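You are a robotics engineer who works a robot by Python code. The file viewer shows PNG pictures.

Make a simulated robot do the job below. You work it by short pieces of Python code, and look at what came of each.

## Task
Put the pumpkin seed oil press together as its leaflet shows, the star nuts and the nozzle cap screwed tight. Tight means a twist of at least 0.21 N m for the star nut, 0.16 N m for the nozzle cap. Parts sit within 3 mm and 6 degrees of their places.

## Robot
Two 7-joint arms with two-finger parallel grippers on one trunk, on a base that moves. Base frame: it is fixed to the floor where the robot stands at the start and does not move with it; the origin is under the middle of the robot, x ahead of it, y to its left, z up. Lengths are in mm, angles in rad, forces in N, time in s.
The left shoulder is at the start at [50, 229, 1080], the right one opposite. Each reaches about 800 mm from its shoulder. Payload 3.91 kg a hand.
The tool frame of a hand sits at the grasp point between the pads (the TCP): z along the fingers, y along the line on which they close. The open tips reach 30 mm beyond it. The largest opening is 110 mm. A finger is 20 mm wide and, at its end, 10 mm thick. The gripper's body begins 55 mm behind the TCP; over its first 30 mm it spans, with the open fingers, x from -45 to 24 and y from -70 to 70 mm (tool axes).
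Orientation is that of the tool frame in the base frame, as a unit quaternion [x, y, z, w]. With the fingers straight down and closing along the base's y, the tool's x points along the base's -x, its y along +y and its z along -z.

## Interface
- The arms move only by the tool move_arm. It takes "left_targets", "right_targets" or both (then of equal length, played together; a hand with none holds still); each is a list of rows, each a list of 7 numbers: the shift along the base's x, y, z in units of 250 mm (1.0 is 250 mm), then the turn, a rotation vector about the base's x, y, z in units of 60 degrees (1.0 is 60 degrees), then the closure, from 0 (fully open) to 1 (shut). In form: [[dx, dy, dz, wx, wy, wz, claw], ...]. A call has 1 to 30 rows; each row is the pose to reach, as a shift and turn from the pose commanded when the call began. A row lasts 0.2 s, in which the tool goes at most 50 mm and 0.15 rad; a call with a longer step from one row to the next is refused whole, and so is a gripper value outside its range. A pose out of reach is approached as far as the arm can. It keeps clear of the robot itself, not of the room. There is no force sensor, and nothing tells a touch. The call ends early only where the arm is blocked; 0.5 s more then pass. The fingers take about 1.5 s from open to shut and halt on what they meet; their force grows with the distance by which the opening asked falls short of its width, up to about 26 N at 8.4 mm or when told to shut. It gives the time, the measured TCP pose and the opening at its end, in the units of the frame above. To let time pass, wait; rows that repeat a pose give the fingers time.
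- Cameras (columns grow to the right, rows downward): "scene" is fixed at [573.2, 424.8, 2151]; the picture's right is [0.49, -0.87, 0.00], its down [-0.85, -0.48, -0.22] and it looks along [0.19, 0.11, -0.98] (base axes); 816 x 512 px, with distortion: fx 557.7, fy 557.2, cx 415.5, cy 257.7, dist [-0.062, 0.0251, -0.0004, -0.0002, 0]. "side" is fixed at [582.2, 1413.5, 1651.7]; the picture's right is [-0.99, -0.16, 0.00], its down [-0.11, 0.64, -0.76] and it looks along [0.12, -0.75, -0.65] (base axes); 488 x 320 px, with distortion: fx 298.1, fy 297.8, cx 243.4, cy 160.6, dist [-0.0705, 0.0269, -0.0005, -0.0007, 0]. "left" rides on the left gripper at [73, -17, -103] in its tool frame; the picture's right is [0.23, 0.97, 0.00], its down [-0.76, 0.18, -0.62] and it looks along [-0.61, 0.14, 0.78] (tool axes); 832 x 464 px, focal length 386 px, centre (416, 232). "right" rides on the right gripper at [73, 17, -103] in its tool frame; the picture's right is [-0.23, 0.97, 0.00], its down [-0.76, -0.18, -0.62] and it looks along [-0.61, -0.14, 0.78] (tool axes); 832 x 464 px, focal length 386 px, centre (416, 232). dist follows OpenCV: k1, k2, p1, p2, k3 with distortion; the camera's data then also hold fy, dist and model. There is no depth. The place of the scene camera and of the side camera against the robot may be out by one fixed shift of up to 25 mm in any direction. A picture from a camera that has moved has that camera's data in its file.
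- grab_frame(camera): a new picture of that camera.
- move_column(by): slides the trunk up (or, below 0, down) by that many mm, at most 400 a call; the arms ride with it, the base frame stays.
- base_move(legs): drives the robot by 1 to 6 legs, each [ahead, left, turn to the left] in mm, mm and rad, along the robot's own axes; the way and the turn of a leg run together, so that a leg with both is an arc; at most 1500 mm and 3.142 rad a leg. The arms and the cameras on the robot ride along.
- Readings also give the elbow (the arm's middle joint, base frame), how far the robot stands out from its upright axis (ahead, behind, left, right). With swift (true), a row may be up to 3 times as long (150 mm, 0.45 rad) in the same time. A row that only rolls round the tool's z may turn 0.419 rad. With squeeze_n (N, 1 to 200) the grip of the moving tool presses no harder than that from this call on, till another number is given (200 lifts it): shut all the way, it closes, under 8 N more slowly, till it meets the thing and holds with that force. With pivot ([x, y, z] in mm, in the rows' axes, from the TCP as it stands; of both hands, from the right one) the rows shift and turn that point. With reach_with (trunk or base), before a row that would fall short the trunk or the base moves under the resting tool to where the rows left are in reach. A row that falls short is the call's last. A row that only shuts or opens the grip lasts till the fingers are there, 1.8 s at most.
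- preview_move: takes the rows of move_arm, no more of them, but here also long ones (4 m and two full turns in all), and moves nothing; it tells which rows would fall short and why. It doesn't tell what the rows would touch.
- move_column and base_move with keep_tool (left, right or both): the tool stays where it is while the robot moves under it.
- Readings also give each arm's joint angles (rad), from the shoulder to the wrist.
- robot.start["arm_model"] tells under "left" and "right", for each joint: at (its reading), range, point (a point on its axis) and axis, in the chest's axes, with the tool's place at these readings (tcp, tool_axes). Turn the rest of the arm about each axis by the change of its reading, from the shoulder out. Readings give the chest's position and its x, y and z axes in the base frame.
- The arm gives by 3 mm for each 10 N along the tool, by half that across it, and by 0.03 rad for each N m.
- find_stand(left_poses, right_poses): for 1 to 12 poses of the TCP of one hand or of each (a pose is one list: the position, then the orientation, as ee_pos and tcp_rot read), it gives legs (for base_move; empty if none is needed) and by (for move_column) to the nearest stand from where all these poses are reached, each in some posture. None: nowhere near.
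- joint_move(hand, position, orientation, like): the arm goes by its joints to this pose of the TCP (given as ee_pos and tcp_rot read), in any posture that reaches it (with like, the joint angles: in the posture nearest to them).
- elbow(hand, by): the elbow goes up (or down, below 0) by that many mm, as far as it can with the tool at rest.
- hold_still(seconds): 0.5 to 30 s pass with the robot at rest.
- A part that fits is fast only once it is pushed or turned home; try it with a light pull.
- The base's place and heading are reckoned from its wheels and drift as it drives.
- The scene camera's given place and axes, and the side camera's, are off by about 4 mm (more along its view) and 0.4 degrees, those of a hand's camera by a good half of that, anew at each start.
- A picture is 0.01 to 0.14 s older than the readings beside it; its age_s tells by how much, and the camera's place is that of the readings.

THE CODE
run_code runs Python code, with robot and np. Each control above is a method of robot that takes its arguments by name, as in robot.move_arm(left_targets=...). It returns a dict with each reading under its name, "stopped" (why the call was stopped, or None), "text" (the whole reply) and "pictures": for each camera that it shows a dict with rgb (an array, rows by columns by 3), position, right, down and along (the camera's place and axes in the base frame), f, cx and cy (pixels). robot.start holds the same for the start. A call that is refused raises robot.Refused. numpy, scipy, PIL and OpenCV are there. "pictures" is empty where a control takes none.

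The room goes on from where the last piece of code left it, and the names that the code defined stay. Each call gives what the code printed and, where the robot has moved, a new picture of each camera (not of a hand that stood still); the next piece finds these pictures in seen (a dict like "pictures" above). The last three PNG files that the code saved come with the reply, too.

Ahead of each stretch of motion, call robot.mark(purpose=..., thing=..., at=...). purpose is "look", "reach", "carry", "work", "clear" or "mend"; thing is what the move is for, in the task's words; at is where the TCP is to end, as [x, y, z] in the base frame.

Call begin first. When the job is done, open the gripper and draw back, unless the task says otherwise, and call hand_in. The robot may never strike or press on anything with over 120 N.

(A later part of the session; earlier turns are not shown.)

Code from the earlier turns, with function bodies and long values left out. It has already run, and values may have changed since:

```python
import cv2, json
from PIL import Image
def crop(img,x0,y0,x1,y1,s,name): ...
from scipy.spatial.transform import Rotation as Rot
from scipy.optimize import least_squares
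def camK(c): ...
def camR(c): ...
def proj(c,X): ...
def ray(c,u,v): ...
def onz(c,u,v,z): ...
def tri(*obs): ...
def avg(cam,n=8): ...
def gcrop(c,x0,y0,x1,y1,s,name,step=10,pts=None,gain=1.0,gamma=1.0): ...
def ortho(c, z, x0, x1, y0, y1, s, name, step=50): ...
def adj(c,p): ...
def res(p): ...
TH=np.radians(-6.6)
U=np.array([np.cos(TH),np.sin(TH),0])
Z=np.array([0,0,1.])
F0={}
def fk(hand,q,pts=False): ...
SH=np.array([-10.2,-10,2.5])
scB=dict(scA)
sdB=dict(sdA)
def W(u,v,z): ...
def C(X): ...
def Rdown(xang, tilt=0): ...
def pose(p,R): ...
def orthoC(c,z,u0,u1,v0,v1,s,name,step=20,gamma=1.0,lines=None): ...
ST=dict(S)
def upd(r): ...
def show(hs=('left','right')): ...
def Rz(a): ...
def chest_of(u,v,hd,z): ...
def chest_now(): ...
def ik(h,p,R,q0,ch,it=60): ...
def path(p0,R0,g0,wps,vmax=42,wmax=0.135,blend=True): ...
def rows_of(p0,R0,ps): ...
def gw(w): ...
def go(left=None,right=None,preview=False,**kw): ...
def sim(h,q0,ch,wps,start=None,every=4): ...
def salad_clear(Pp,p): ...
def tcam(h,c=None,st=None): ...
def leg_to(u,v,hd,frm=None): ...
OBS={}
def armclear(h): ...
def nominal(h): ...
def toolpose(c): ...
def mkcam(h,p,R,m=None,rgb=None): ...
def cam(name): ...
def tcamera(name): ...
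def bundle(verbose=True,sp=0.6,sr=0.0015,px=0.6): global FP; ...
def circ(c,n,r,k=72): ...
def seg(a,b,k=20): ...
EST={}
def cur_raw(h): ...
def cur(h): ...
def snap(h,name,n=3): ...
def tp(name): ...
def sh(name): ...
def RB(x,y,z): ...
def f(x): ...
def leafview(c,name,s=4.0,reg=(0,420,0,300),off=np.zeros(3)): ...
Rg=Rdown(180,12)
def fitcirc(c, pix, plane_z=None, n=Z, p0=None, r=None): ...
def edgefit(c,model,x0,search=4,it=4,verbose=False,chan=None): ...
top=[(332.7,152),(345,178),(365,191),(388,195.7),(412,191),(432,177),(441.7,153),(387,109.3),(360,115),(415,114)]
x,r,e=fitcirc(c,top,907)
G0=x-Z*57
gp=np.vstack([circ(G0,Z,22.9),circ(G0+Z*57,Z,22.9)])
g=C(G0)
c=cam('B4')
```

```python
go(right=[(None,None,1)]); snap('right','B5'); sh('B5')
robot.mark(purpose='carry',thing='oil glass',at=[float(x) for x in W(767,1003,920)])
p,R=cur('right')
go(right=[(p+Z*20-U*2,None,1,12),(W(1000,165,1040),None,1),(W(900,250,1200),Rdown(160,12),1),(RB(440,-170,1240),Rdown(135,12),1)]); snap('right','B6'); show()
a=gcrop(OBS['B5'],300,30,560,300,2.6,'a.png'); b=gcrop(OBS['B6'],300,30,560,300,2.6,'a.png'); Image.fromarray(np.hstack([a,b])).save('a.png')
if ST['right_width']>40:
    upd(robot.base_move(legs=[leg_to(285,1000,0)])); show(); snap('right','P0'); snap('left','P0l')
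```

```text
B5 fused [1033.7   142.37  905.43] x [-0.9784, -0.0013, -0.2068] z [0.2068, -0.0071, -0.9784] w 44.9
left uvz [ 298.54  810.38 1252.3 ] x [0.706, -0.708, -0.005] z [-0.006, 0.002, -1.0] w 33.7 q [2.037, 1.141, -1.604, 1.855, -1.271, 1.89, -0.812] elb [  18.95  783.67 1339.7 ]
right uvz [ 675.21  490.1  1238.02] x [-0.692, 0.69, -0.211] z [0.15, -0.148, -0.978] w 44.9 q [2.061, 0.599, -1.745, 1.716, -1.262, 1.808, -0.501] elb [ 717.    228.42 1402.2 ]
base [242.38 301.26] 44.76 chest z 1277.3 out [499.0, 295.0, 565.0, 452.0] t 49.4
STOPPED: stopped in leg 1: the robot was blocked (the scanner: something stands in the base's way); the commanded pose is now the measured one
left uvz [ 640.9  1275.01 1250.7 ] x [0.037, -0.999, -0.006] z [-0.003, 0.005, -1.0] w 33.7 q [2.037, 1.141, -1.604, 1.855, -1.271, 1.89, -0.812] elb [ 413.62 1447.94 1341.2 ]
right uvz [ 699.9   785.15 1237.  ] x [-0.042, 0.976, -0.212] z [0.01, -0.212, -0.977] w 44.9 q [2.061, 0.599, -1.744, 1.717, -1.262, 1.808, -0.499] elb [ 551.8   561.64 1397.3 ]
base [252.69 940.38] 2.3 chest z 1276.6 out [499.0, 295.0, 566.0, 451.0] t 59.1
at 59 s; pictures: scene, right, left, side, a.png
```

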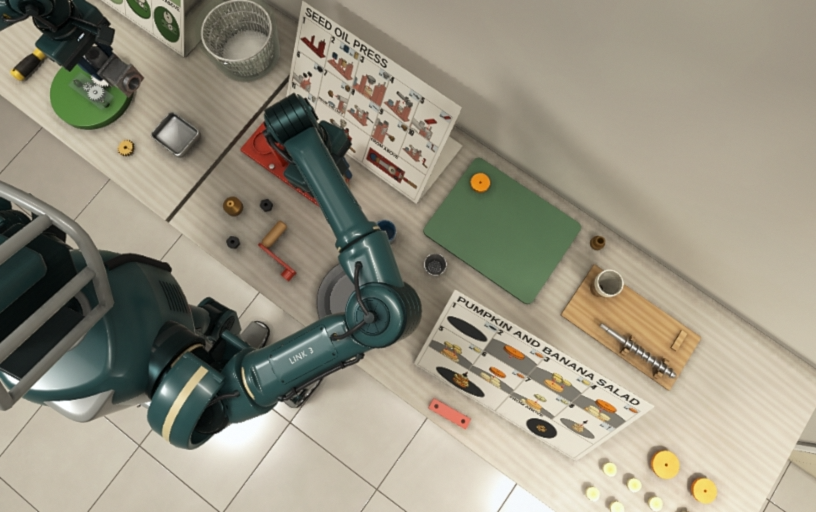

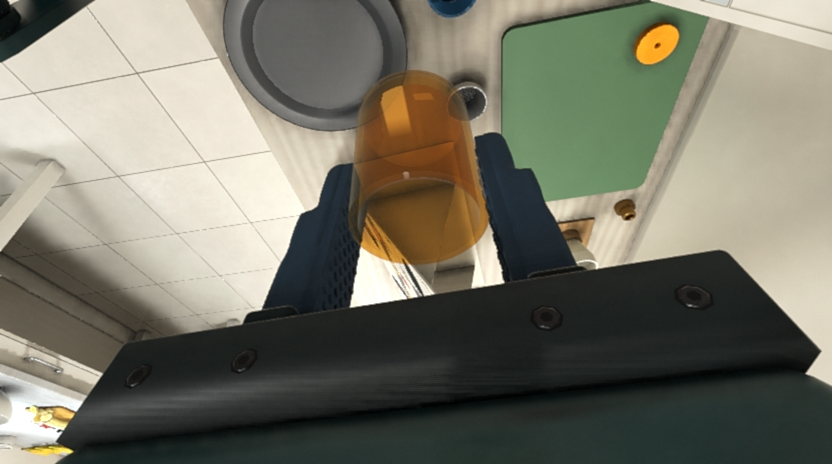

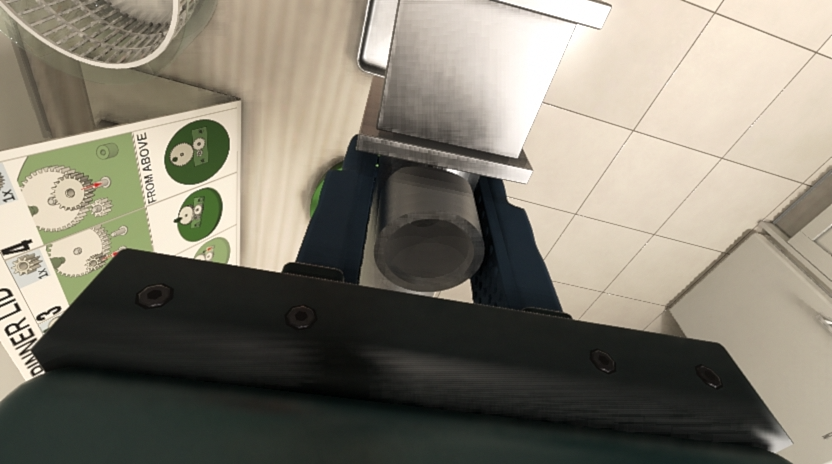

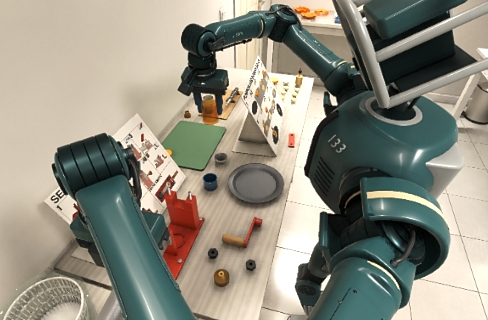

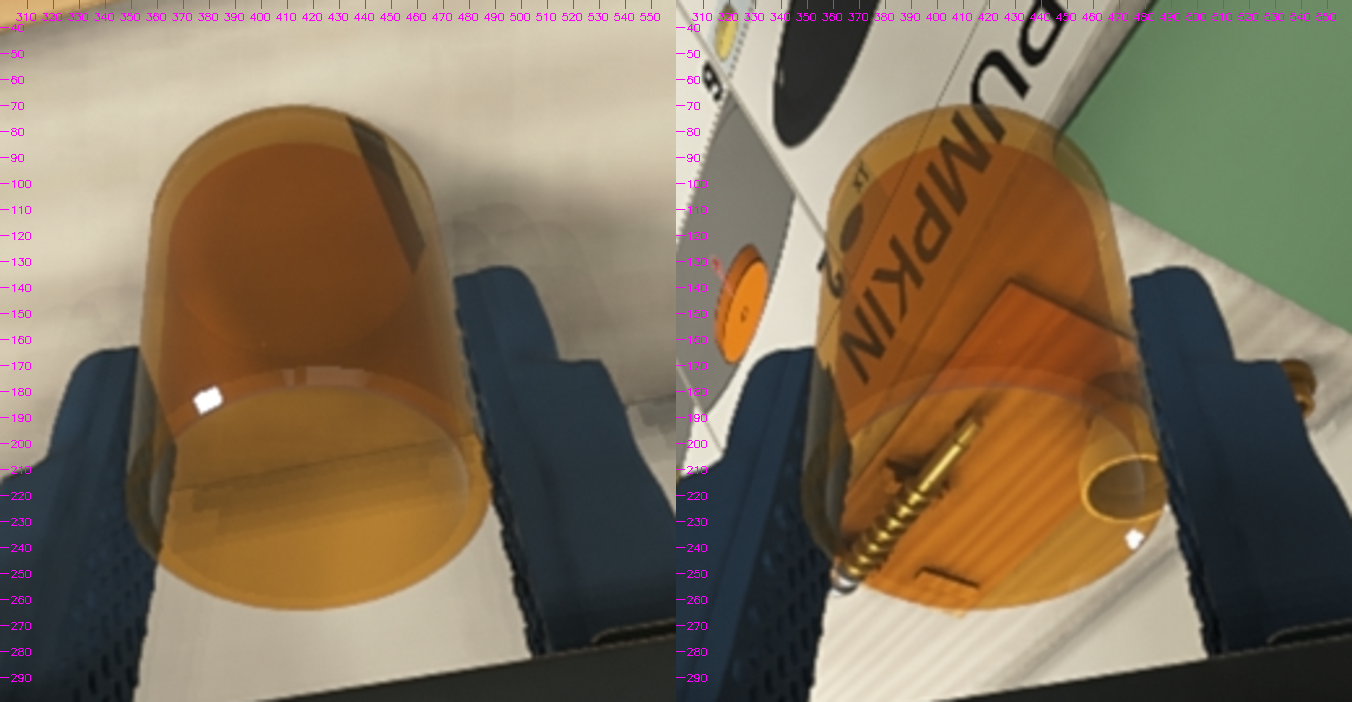

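```python
c=cam('P0')
Z0=-7 # fixed-camera heights are about 7 mm too high
for k,p in [('str_top',(468,101)),('orange',(657.5,45)),('bush_top',(623.5,214))]:
    s=C(F0[k]+SH); X=C(onz(c,*p,s[2]+Z0)); print(k,X,'scene',s,'diff',X-s)
print('leg',C(onz(c,52,163,0)))
for p in[(183,0),(272,153)]: print('edge',C(onz(c,*p,850)))
s1=avg('scene',3); gcrop(s1,150,80,460,420,3.5,'a.png',step=20)
```

```text
str_top [749.33 592.49 881.6 ] scene [751.71 595.85 888.6 ] diff [-2.38 -3.36 -7.  ]
orange [974.18 617.33 879.01] scene [978.01 625.04 886.01] diff [-3.83 -7.71 -7.  ]
bush_top [1002.85  311.53  882.05] scene [1026.51  315.65  889.05] diff [-23.66  -4.11  -7.  ]
leg [-913.26   96.91    0.  ]
edge [457.13 759.53 850.  ]
edge [454.3  546.68 850.  ]
at 59 s; pictures: a.png
```

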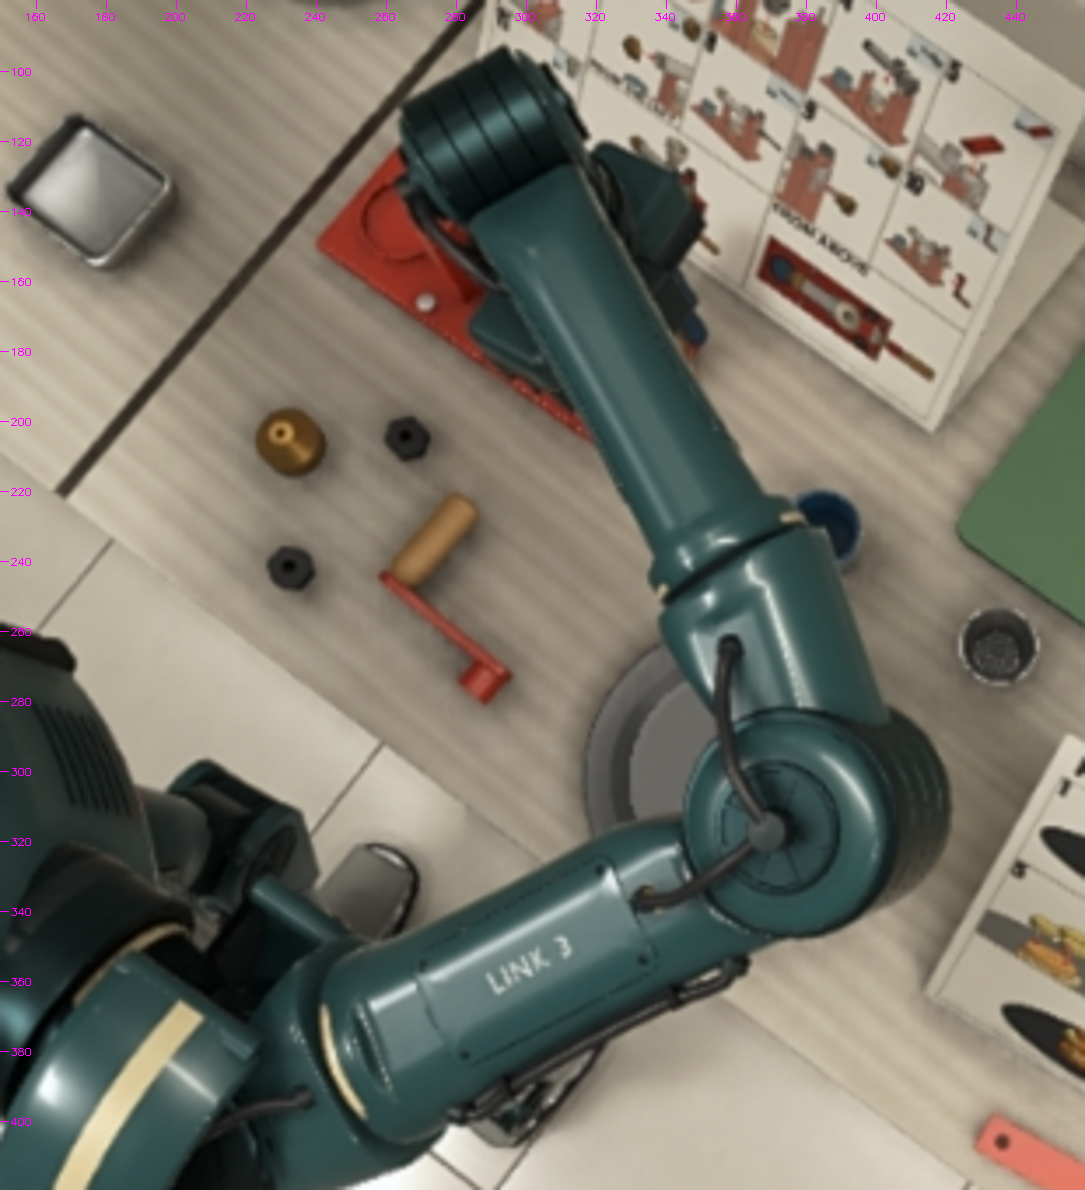

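```python
Rg=Rdown(90,12)
wp=[(W(735,1030,1130),Rg,1)]
q=sim('right',ST['right_joint angles'],chest_now(),wp+[(W(754,1003,1050),None,1),(W(754,1003,916),None,1)],every=3)
robot.mark(purpose='carry',thing='oil glass',at=[float(x) for x in W(754,1002,916)])
go(right=wp); show(['right']); snap('right','P1'); gcrop(OBS['P1'],120,0,620,300,3,'a.png',step=20)
```

```text
0 [ 705.  820. 1222.] [ 2.03  0.5  -1.75  1.67 -1.27  1.77 -0.44] 0.0 0.0 elb [ 569.  591. 1397.] wr [ 703.  860. 1407.] salad 311
3 [ 720.  925. 1176.] [ 1.92  0.18 -1.77  1.43 -1.29  1.69 -0.35] 0.0 0.0 elb [ 603.  688. 1378.] wr [ 719.  965. 1362.] salad 323
6 [ 735. 1030. 1130.] [ 1.8  -0.19 -1.8   0.99 -1.32  1.66 -0.4 ] 0.0 0.0 elb [ 601.  801. 1339.] wr [ 735. 1070. 1316.] salad 370
9 [ 754. 1003. 1050.] [ 1.66 -0.14 -1.89  1.   -1.4   1.53 -0.43] 0.0 0.0 elb [ 611.  785. 1298.] wr [ 754. 1043. 1236.] salad 335
12 [ 754. 1003.  950.] [ 1.47 -0.2  -1.99  0.86 -1.48  1.39 -0.46] 0.0 0.0 elb [ 605.  802. 1239.] wr [ 754. 1042. 1135.] salad 325
13 [ 754. 1003.  916.] [ 1.4  -0.23 -2.02  0.78 -1.5   1.35 -0.49] 0.0 0.0 elb [ 598.  812. 1216.] wr [ 754. 1042. 1102.] salad 328
right uvz [ 733.22 1033.12 1127.2 ] x [-0.003, 0.978, -0.207] z [0.002, -0.207, -0.978] w 44.9 q [1.787, -0.197, -1.796, 0.986, -1.326, 1.663, -0.394] elb [ 600.65  800.74 1336.8 ]
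base [252.69 940.38] 2.3 chest z 1276.8 out [543.0, 295.0, 566.0, 295.0] t 61.7
at 62 s; pictures: scene, right, side, a.png
```

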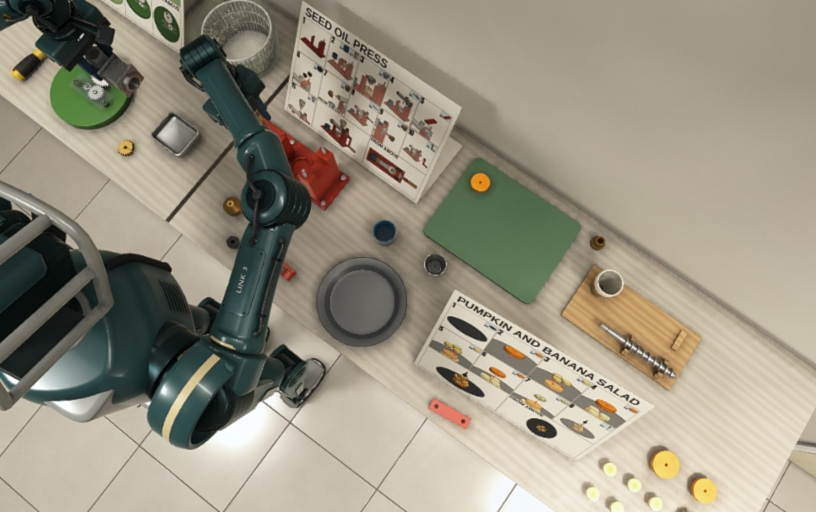

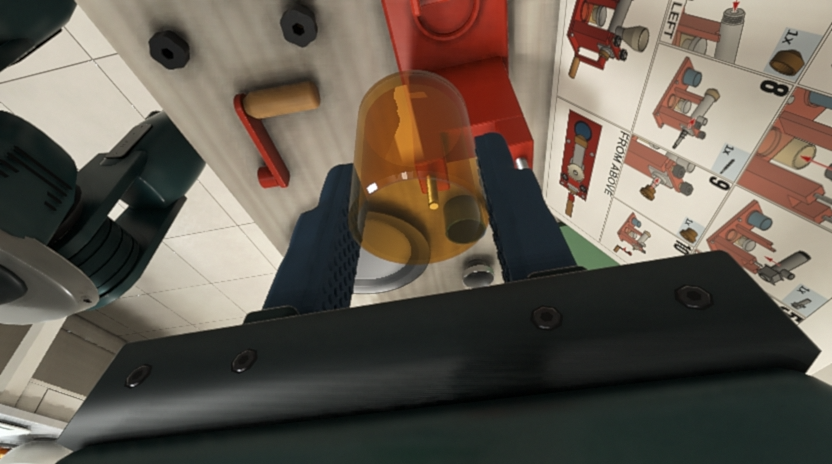

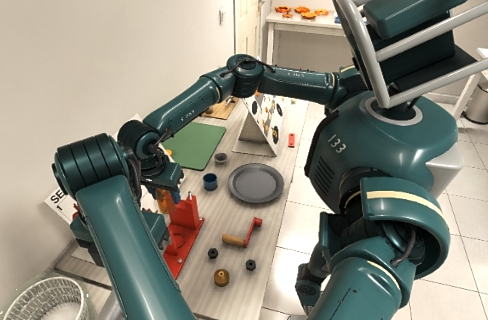

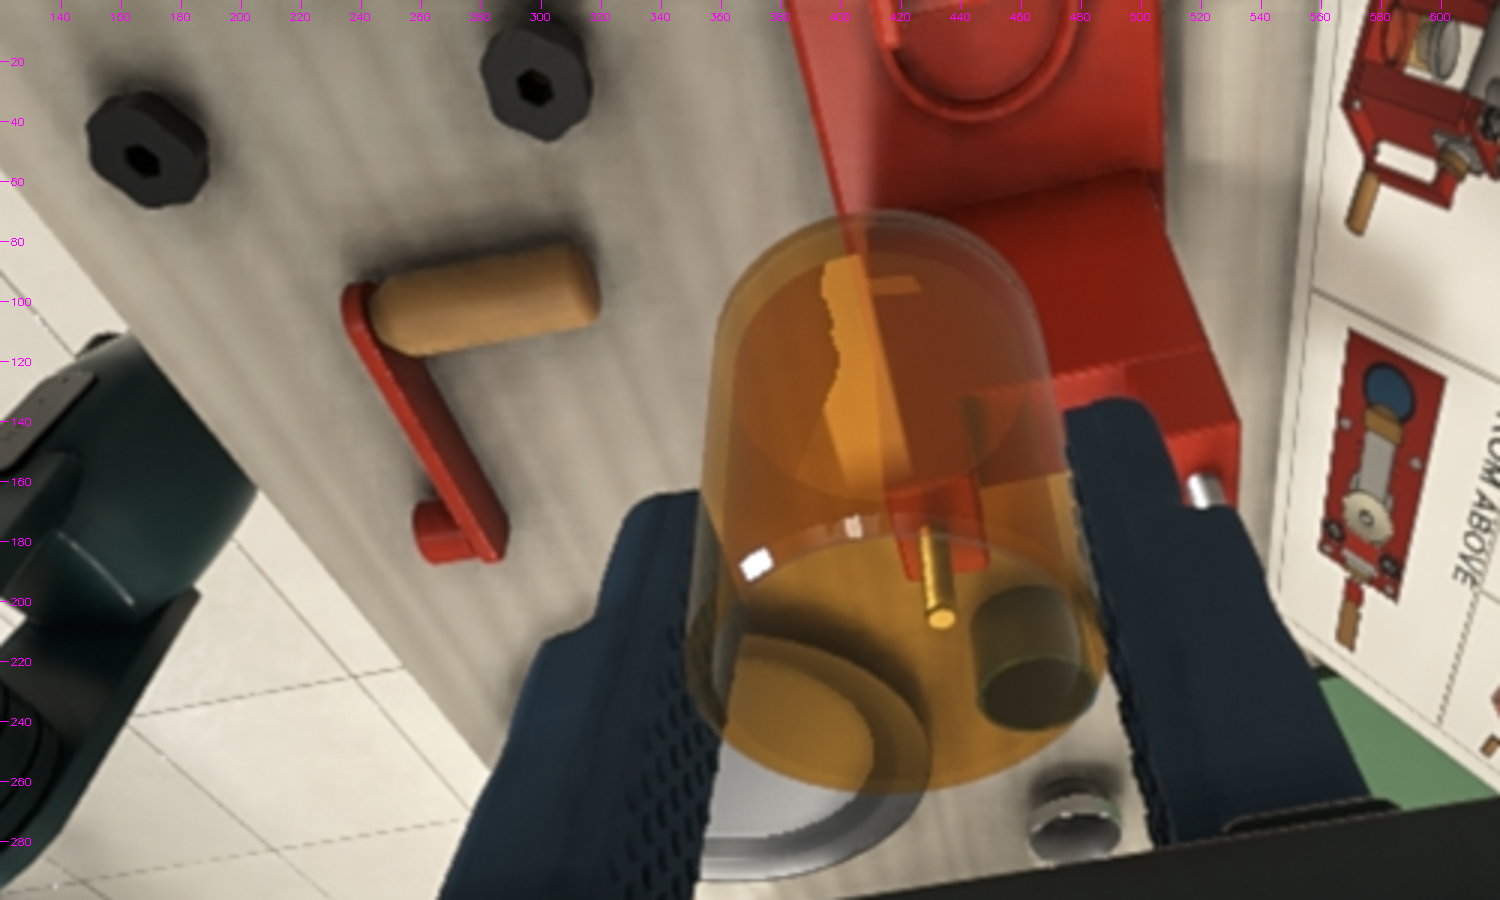

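```python
for k,a,b in [('thin_f_topL',(268.8,144.6),(170,232)),('thin_f_botR',(283,166),(175.7,255)),('thin_b_topR',(285,133),(156.5,227))]:
    X,e=tri((scB,*a),(sdB,*b)); print(k,C(X),np.round(e,1))
# stand frame: origin on the axis, middle of the thick post, on the base plate's top
def SF(x): return W(*x[:3]), Rz(TH+np.radians(x[3]))
def S2W(x,pts): o,R=SF(x); return o+np.atleast_2d(np.array(pts,float))@R.T
def rect(u0,u1,v0,v1,z,k=12): return np.vstack([seg((u0,v0,z),(u1,v0,z),k),seg((u1,v0,z),(u1,v1,z),k),seg((u1,v1,z),(u0,v1,z),k),seg((u0,v1,z),(u0,v0,z),k)])
def standwire():
    return np.vstack([rect(-51,51,-39.8,228.4,0,40),rect(-43.5,43.5,-16,16,0),rect(-43.5,-21.5,-16,16,131.5),rect(21.5,43.5,-16,16,131.5),
      circ((0,71.6,3),Z,25),circ((0,187.8,3),Z,29),circ((-33.8,0,160.5),Z,4,16),circ((33.8,0,160.5),Z,4,16),circ((33.8,0,131.5),Z,4,16),circ((-33.8,0,131.5),Z,4,16)])
xs=np.array([754.5,928,861,0.])
c=cam('P1'); gcrop(c,370,0,560,230,5,'a.png',pts=proj(c,S2W(xs,standwire())),gamma=0.7)
leafview(c,'b.png',4,(60,430,60,320))
```

```text
thin_f_topL [ 734.54 1050.23  986.26] [1. 1.]
thin_f_botR [ 737.37 1046.44  863.74] [1.5 1.5]
thin_b_topR [ 780.41 1041.69  980.09] [0. 0.]
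at 62 s; pictures: a.png, b.png
```

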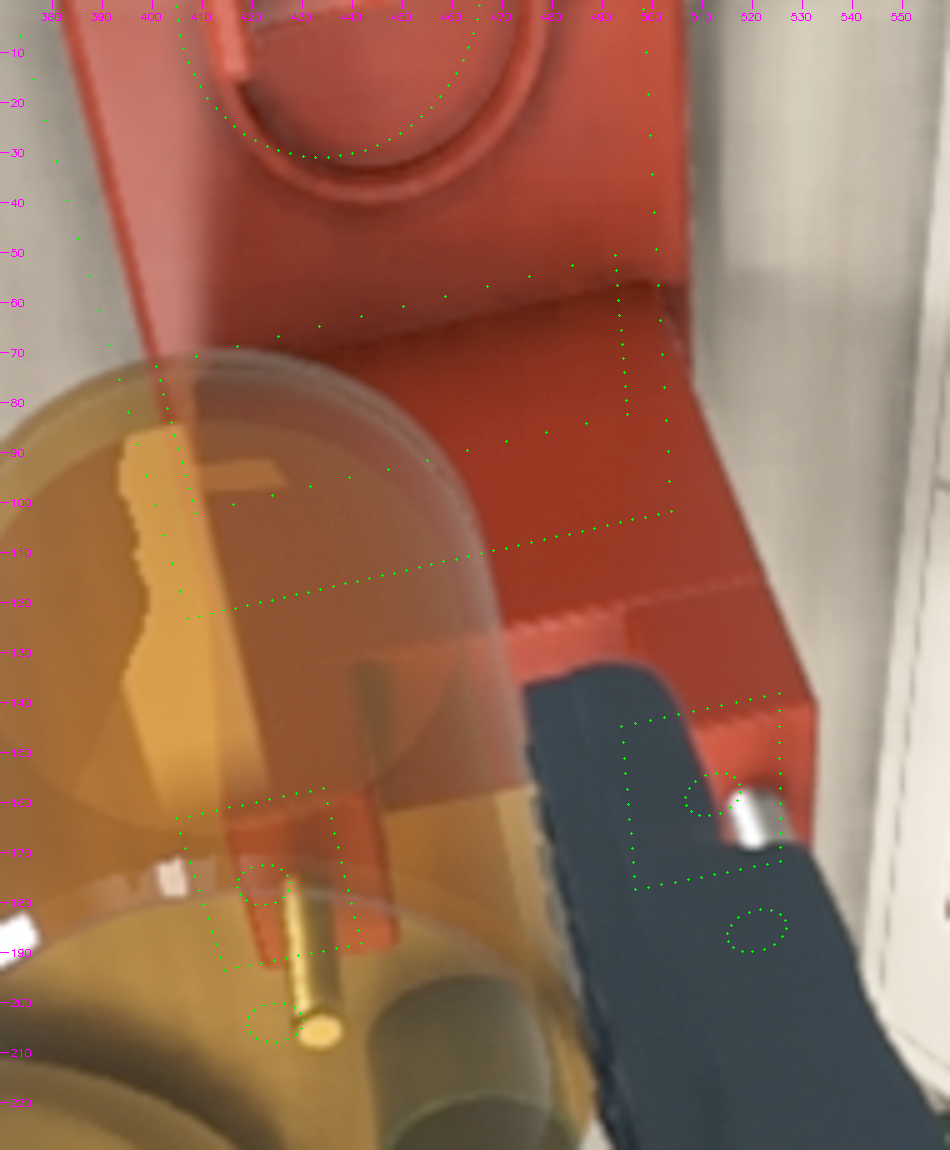

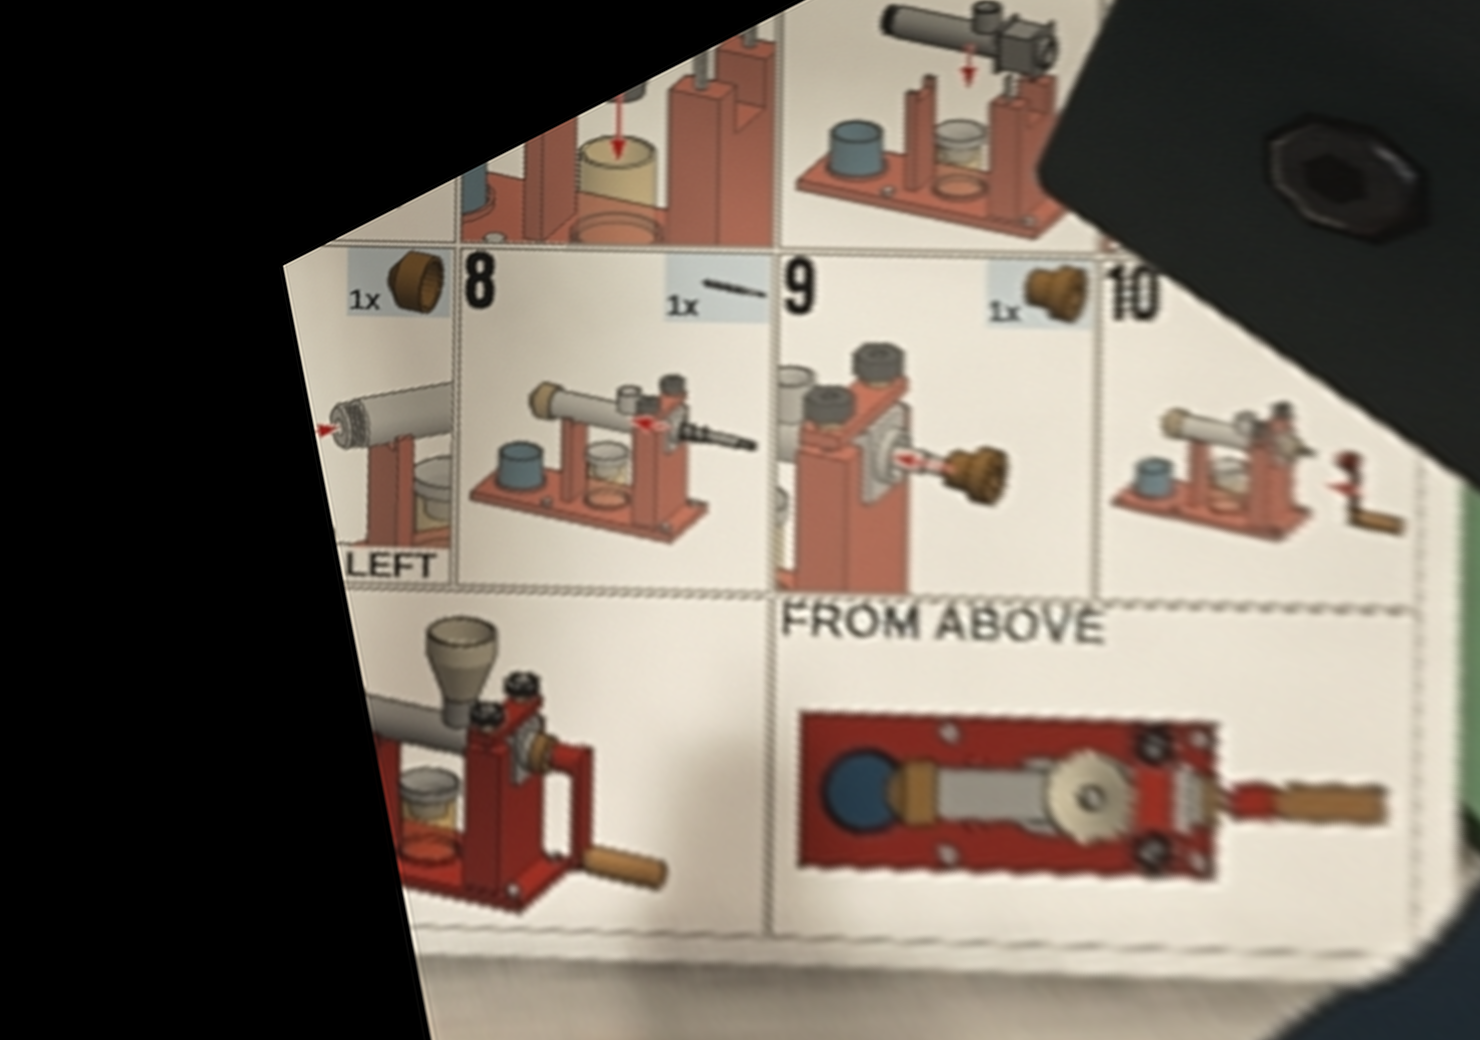

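```python
cor=[((433.5,205.5),(-33.8,0,160.5)),((414,162.5),(-43.5,16,131.5)),((444,156.7),(-21.5,16,131.5)),((422,193),(-43.5,-16,131.5)),((449.5,188.7),(-21.5,-16,131.5)),((533,140),(43.5,16,131.5)),((500,56),(43.5,16,0))]
def f(x): return np.r_[(proj(c,S2W(x,[m for _,m in cor]))-[p for p,_ in cor]).ravel(),(x[2]-861)/1.5,x[3]/1]
o=least_squares(f,xs); print(o.x,o.fun); xs=o.x
ring=[(420,16),(427,26),(436,31),(446,32.5),(458,29.5),(468,21),(473.5,10),(475,1)]
for z in(861,864): x,r,e=fitcirc(c,ring,z); print(C(x),r,e)
ringo=[(416,22),(424,33),(436,39),(446,40),(460,37),(472,27),(478.5,13),(480,1)]
x,r,e=fitcirc(c,ringo,864); print(C(x),r,e)
for z in(970,976,982): print('prong',C(onz(c,414,15,z)),C(onz(c,419.5,14,z)))
for z in(955,960,965): print('saddle',C(onz(c,426,5.5,z)),C(onz(c,449,1,z)))
gcrop(c,380,0,520,70,10,'a.png',pts=proj(c,S2W(xs,standwire())),gamma=0.8)
# glass in the tool frame
t=tcamera('P1'); pB,RB5=tp('B5')
ax0=RB5.T@Z
def gm(x):
    a=Rot.from_rotvec([x[3],x[4],0]).as_matrix()@ax0; o=x[:3]
    top=circ(o,a,22.85); bot=circ(o-a*57,a,22.85)
    Tt=np.cross(a,top-o); Tb=np.cross(a,bot-(o-a*57)); mb=(bot-(o-a*57))[:,0]>6
    return np.vstack([top,bot[mb]]),np.vstack([Tt,Tb[mb]])/22.85
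xg,e,ok=edgefit(tcamera('B5'),gm,np.r_[RB5.T@(G0+57*Z-pB)*[1,0,1],0,0]); print(xg,np.degrees(xg[3:]),e,ok)
xg2,e,ok=edgefit(t,gm,xg); print(xg2,np.degrees(xg2[3:]),e,ok)
gcrop(t,330,50,510,280,4,'b.png',pts=proj(t,gm(xg2)[0]))
```

```text
[760.44 923.6  859.23  -1.45] [ 0.03 -1.42  0.1   0.84 -0.45  1.16  0.05  0.54 -0.26  0.06  0.89  1.03 -0.46 -2.17 -1.18 -1.45]
[763.16 993.48 861.  ] 23.954068037407566 0.3160141157762979
[763.05 994.59 864.  ] 23.74927629442816 0.31331239903631314
[762.78 992.05 864.  ] 27.920874246848715 0.5627025115424829
prong [ 739.3  1032.32  970.  ] [ 742.55 1032.08  970.  ]
prong [ 739.56 1034.6   976.  ] [ 742.72 1034.37  976.  ]
prong [ 739.81 1036.88  982.  ] [ 742.9  1036.66  982.  ]
saddle [ 747.02 1030.14  955.  ] [ 761.14 1029.28  955.  ]
saddle [ 747.07 1031.98  960.  ] [ 760.91 1031.13  960.  ]
saddle [ 747.12 1033.81  965.  ] [ 760.69 1032.98  965.  ]
Traceback (most recent call last):
  File "code40", line 20, in <module>
    xg,e,ok=edgefit(tcamera('B5'),gm,np.r_[RB5.T@(G0+57*Z-pB)*[1,0,1],0,0]); print(xg,np.degrees(xg[3:]),e,ok)
            ~~~~~~~^^^^^^^^^^^^^^^^^^^^^^^^^^^^^^^^^^^^^^^^^^^^^^^^^^^^^^^^
  File "code34", line 12, in edgefit
    o=least_squares(lambda x:((proj(c,model(x)[0])-tgt)*n).sum(1)[ok],x,loss='cauchy',f_scale=0.5); x=o.x; search=max(2,search*0.7)
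  File "code34", line 12, in <lambda>
    o=least_squares(lambda x:((proj(c,model(x)[0])-tgt)*n).sum(1)[ok],x,loss='cauchy',f_scale=0.5); x=o.x; search=max(2,search*0.7)
                               ~~~~~~~~~~~~~~~~~~~^~~~
ValueError: operands could not be broadcast together with shapes (101,2) (102,2)
at 62 s; pictures: a.png
```

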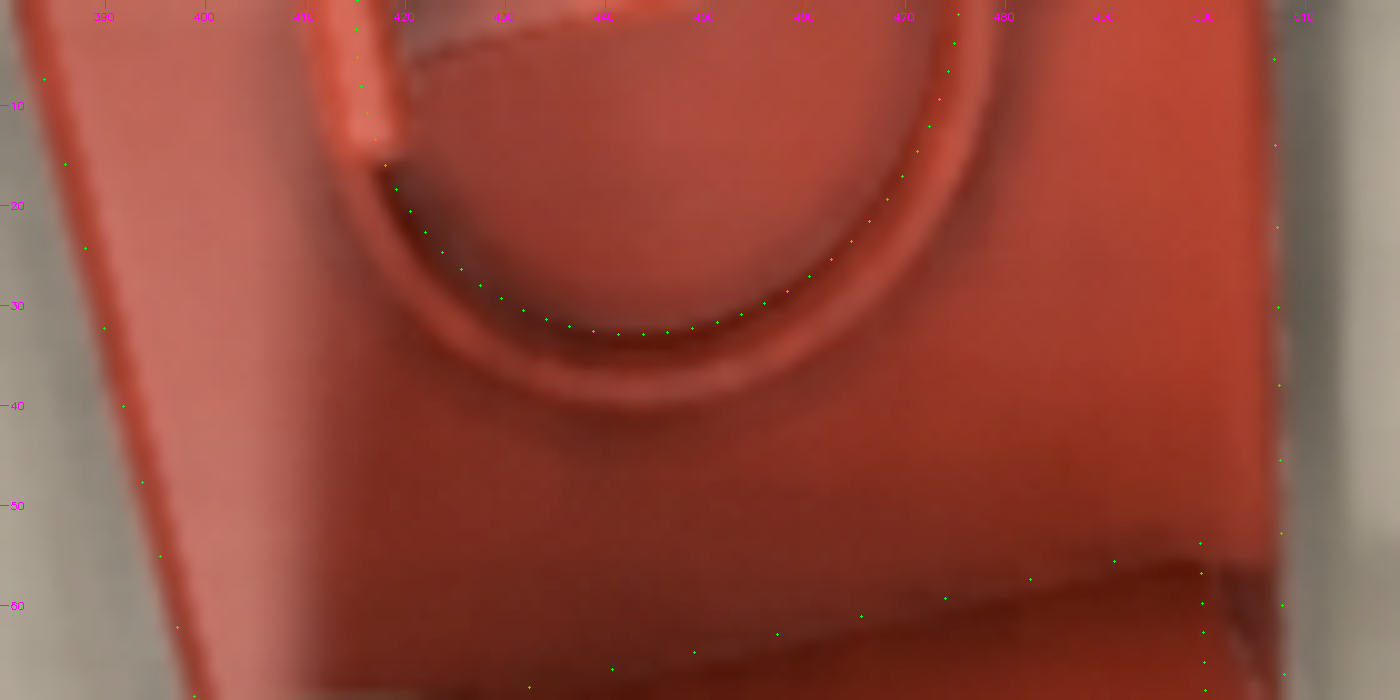

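```python
def arc(o,a,r,e1,t0=0,t1=360,k=48):
    a=np.array(a,float)/np.linalg.norm(a); e1=np.array(e1,float); e1=e1-a*(a@e1); e1/=np.linalg.norm(e1); e2=np.cross(a,e1); t=np.radians(np.linspace(t0,t1,k))[:,None]
    return np.array(o,float)+r*(np.cos(t)*e1+np.sin(t)*e2), -np.sin(t)*e1+np.cos(t)*e2
def cat(*m): return np.vstack([a[0] for a in m]),np.vstack([a[1] for a in m])
def line(a,b,k=12):
    a=np.array(a,float);b=np.array(b,float); return seg(a,b,k),np.tile((b-a)/np.linalg.norm(b-a),(k,1))
EX=np.array([1.,0,0]);EY=np.array([0,1.,0])
def gm(x):
    a=Rot.from_rotvec([x[3],x[4],0]).as_matrix()@ax0; o=x[:3]
    return cat(arc(o,a,22.85,EX,k=72),arc(o-a*57,a,22.85,EX,-75,75,40))
xg,e,ok=edgefit(tcamera('B5'),gm,np.r_[RB5.T@(G0+57*Z-pB)*[1,0,1],0,0]); print(xg,np.degrees(xg[3:]),e,ok)
xg2,e,ok=edgefit(t,gm,xg); print(xg2,np.degrees(xg2[3:]),e,ok)
ag=Rot.from_rotvec([xg[3],xg[4],0]).as_matrix()@ax0; gb=xg[:3]-57*ag; print('bottom in tool',gb,'axis',ag)
Rg=Rdown(90-1.4,9)
tgt=W(762.7,993.5,935)-Rg@gb; print(C(tgt))
go(right=[(tgt+Z*75,Rg,1,35),(tgt,Rg,1,25)]); snap('right','P2'); sh('P2')
c=cam('P2'); gcrop(c,330,0,600,280,4,'a.png',pts=proj(c,S2W(xs,standwire())),gamma=0.8)
```

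```text
[-2.32 -0.24 -1.04  0.   -0.  ] [ 0.19 -0.16] 0.18066731904345798 0.9910714285714286
[-2.19 -0.21 -1.09  0.   -0.  ] [ 0.13 -0.03] 0.1811172806950913 0.9732142857142857
bottom in tool [ 9.32 -0.01 54.76] axis [-0.2  -0.   -0.98]
[762.7  992.86 990.55]
P2 fused [764.26 991.96 993.91] x [0.0246, 0.9878, -0.1536] z [-0.004, -0.1535, -0.9881] w 44.9
at 63 s; pictures: scene, right, side, a.png
```

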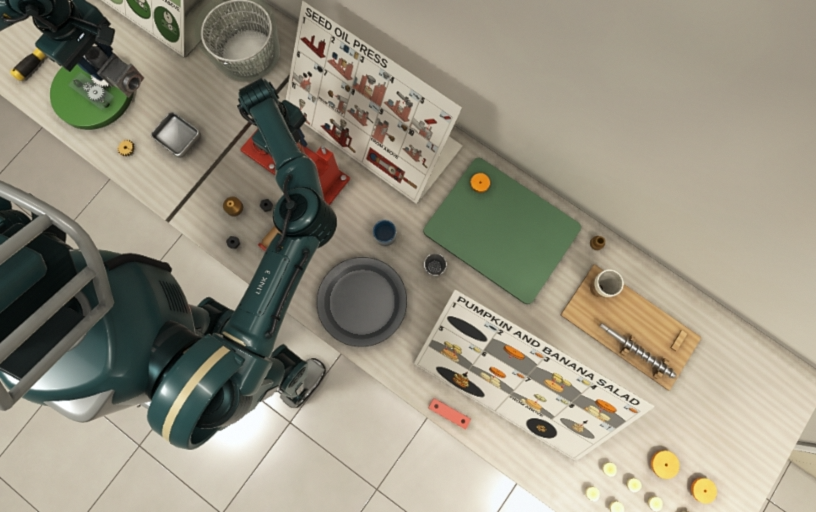

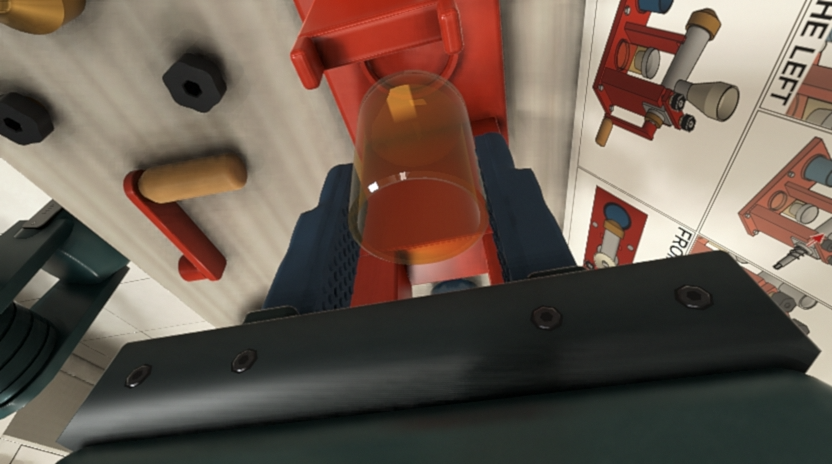

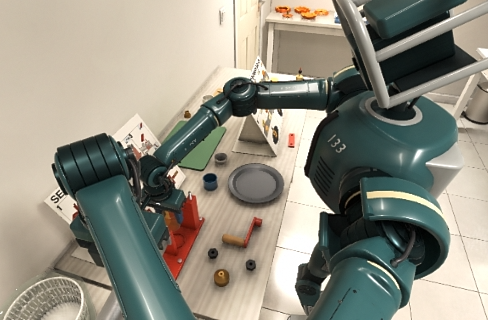

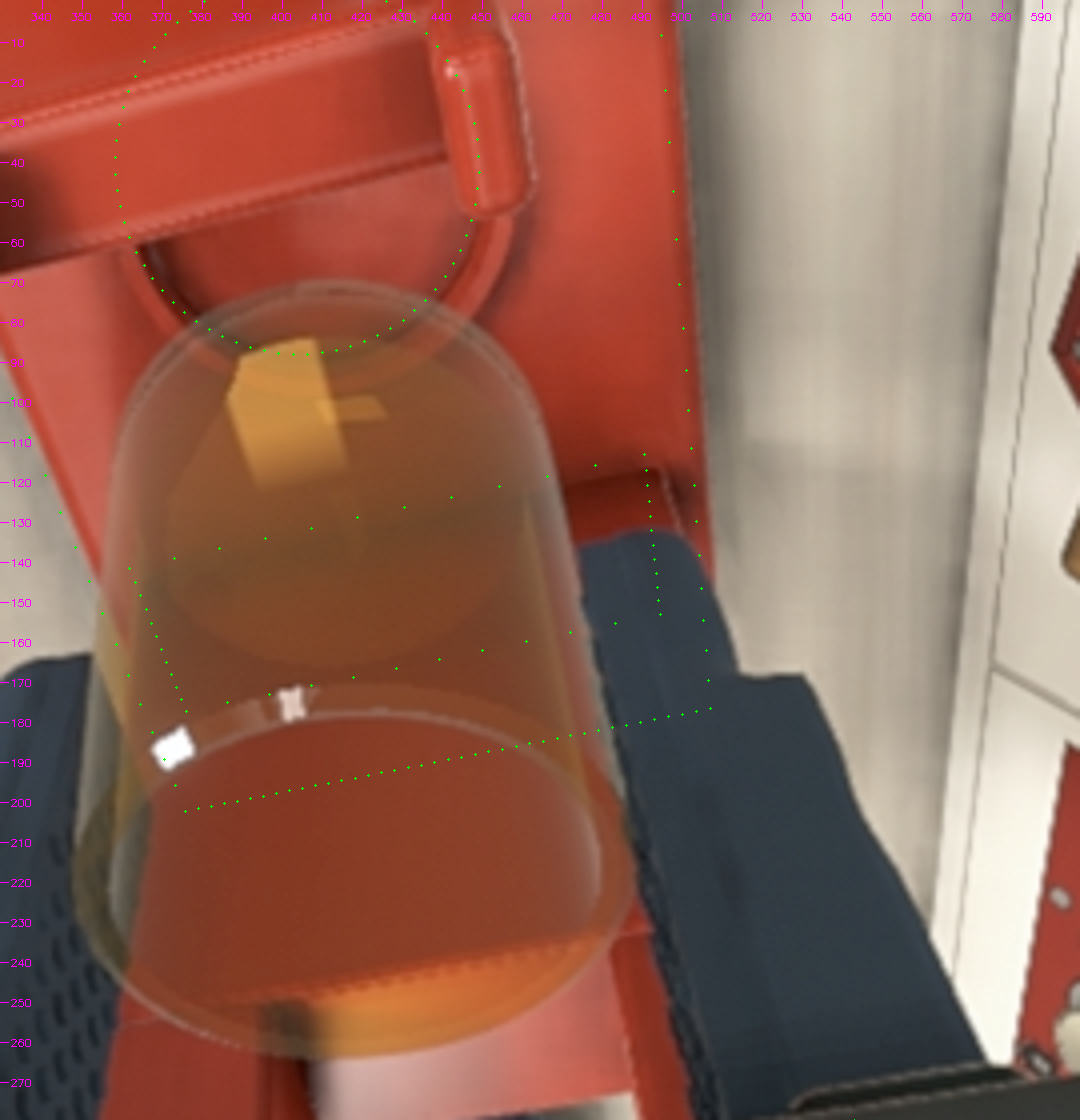

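```python
for k in OBS:
    o=OBS[k]
    if 'hand' in o:
        pos,M=nominal(o['hand']); Rc=camR(o).T@M; pc=o['position']-Rc@pos
        cp,cR=o['chest']; a,B=fk(o['hand'],o['q'])
        print(k,'cam-ee',C(pc-o['ee'][0]),'fk-ee',C(cR@a+cp-o['ee'][0]),'rot',Rot.from_matrix(Rc@o['ee'][1].T).as_rotvec()*1000,'chz',cp[2])
gcrop(c,270,0,520,140,6,'a.png',gamma=0.8)
a=gcrop(OBS['P2'],0,40,270,290,3,'b.png',step=20,gamma=0.6);b=gcrop(OBS['P1'],130,0,340,200,3.75,'b.png',step=20,gamma=0.6); Image.fromarray(np.hstack([a,b])).save('b.png')
```

```text
A0 cam-ee [ 1.64 -0.31  0.19] fk-ee [ 0.51 -0.83 -0.1 ] rot [-1.17 -0.   -0.85] chz 1274.0
A1 cam-ee [ 0.68 -0.3  -0.79] fk-ee [-2.    0.36 -0.21] rot [-0.27 -2.11 -2.21] chz 1273.2
A2 cam-ee [0.21 1.86 0.29] fk-ee [-0.17  0.45 -0.24] rot [ 1.71  1.54 -0.95] chz 1278.2
A3 cam-ee [ 0.89 -0.72 -0.88] fk-ee [ 0.43 -0.02 -1.44] rot [ 0.33 -0.03  3.08] chz 1278.2
A4 cam-ee [ 0.91 -0.63 -0.87] fk-ee [ 0.23 -0.05 -1.44] rot [1.77 0.35 2.19] chz 1278.2
A5 cam-ee [ 0.38 -1.17  1.26] fk-ee [-0.69 -2.98  0.63] rot [-1.66  1.25 -1.12] chz 1278.0
A6 cam-ee [ 0.92 -0.49 -0.39] fk-ee [-0.73  0.16 -0.54] rot [-0.51 -0.5  -3.71] chz 1276.1
B0 cam-ee [0.23 0.96 0.76] fk-ee [-0.9   0.56 -0.25] rot [ 2.93  1.03 -2.41] chz 1276.3
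L0 cam-ee [ 1.94  2.07 -0.76] fk-ee [ 0.68  1.58 -0.84] rot [-1.31 -0.48  0.23] chz 1276.5
B0l cam-ee [0.46 1.33 0.77] fk-ee [-0.77 -1.32  0.55] rot [-0.04 -2.83  0.73] chz 1276.3
B1 cam-ee [ 0.61  1.03 -0.24] fk-ee [-0.16 -0.26 -0.92] rot [1.49 0.66 0.13] chz 1276.1
B2 cam-ee [ 0.84 -0.57  0.96] fk-ee [ 0.38 -0.5   1.22] rot [ 1.05 -1.4   1.67] chz 1275.8
B2b cam-ee [ 0.84 -0.57  0.96] fk-ee [ 0.38 -0.5   1.22] rot [ 1.05 -1.4   1.67] chz 1275.8
B3 cam-ee [ 0.81 -2.35 -0.16] fk-ee [-0.31 -2.37  0.23] rot [-0.54 -0.62 -2.57] chz 1275.8
B3b cam-ee [ 0.75 -2.23 -0.16] fk-ee [-0.51 -3.09 -0.13] rot [ 0.53 -0.56 -1.65] chz 1275.8
B4 cam-ee [ 0.56 -0.6   0.86] fk-ee [ 0.32 -0.81  0.3 ] rot [ 1.67 -1.55  0.36] chz 1275.8
B5 cam-ee [ 0.75 -1.1   0.06] fk-ee [ 0.03 -0.32  0.12] rot [1.84 1.48 0.31] chz 1275.8
B6 cam-ee [ 0.78  1.39 -0.55] fk-ee [ 1.27 -0.01 -1.  ] rot [ 2.9  -0.06  0.46] chz 1277.3
P0 cam-ee [-0.47  0.09  0.87] fk-ee [-0.1   0.2  -0.18] rot [-0.79 -2.46  2.04] chz 1276.6
P0l cam-ee [0.5  2.03 0.37] fk-ee [0.05 1.1  0.08] rot [-2.27 -2.01  0.43] chz 1276.6
P1 cam-ee [ 0.49 -1.17  1.1 ] fk-ee [ 0.39 -0.51 -0.32] rot [ 0.19  0.51 -0.95] chz 1276.8
P2 cam-ee [ 0.01 -1.72  1.21] fk-ee [-0.48 -0.26 -1.32] rot [-1.96 -0.44  0.74] chz 1276.8
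at 63 s; pictures: a.png, b.png
```

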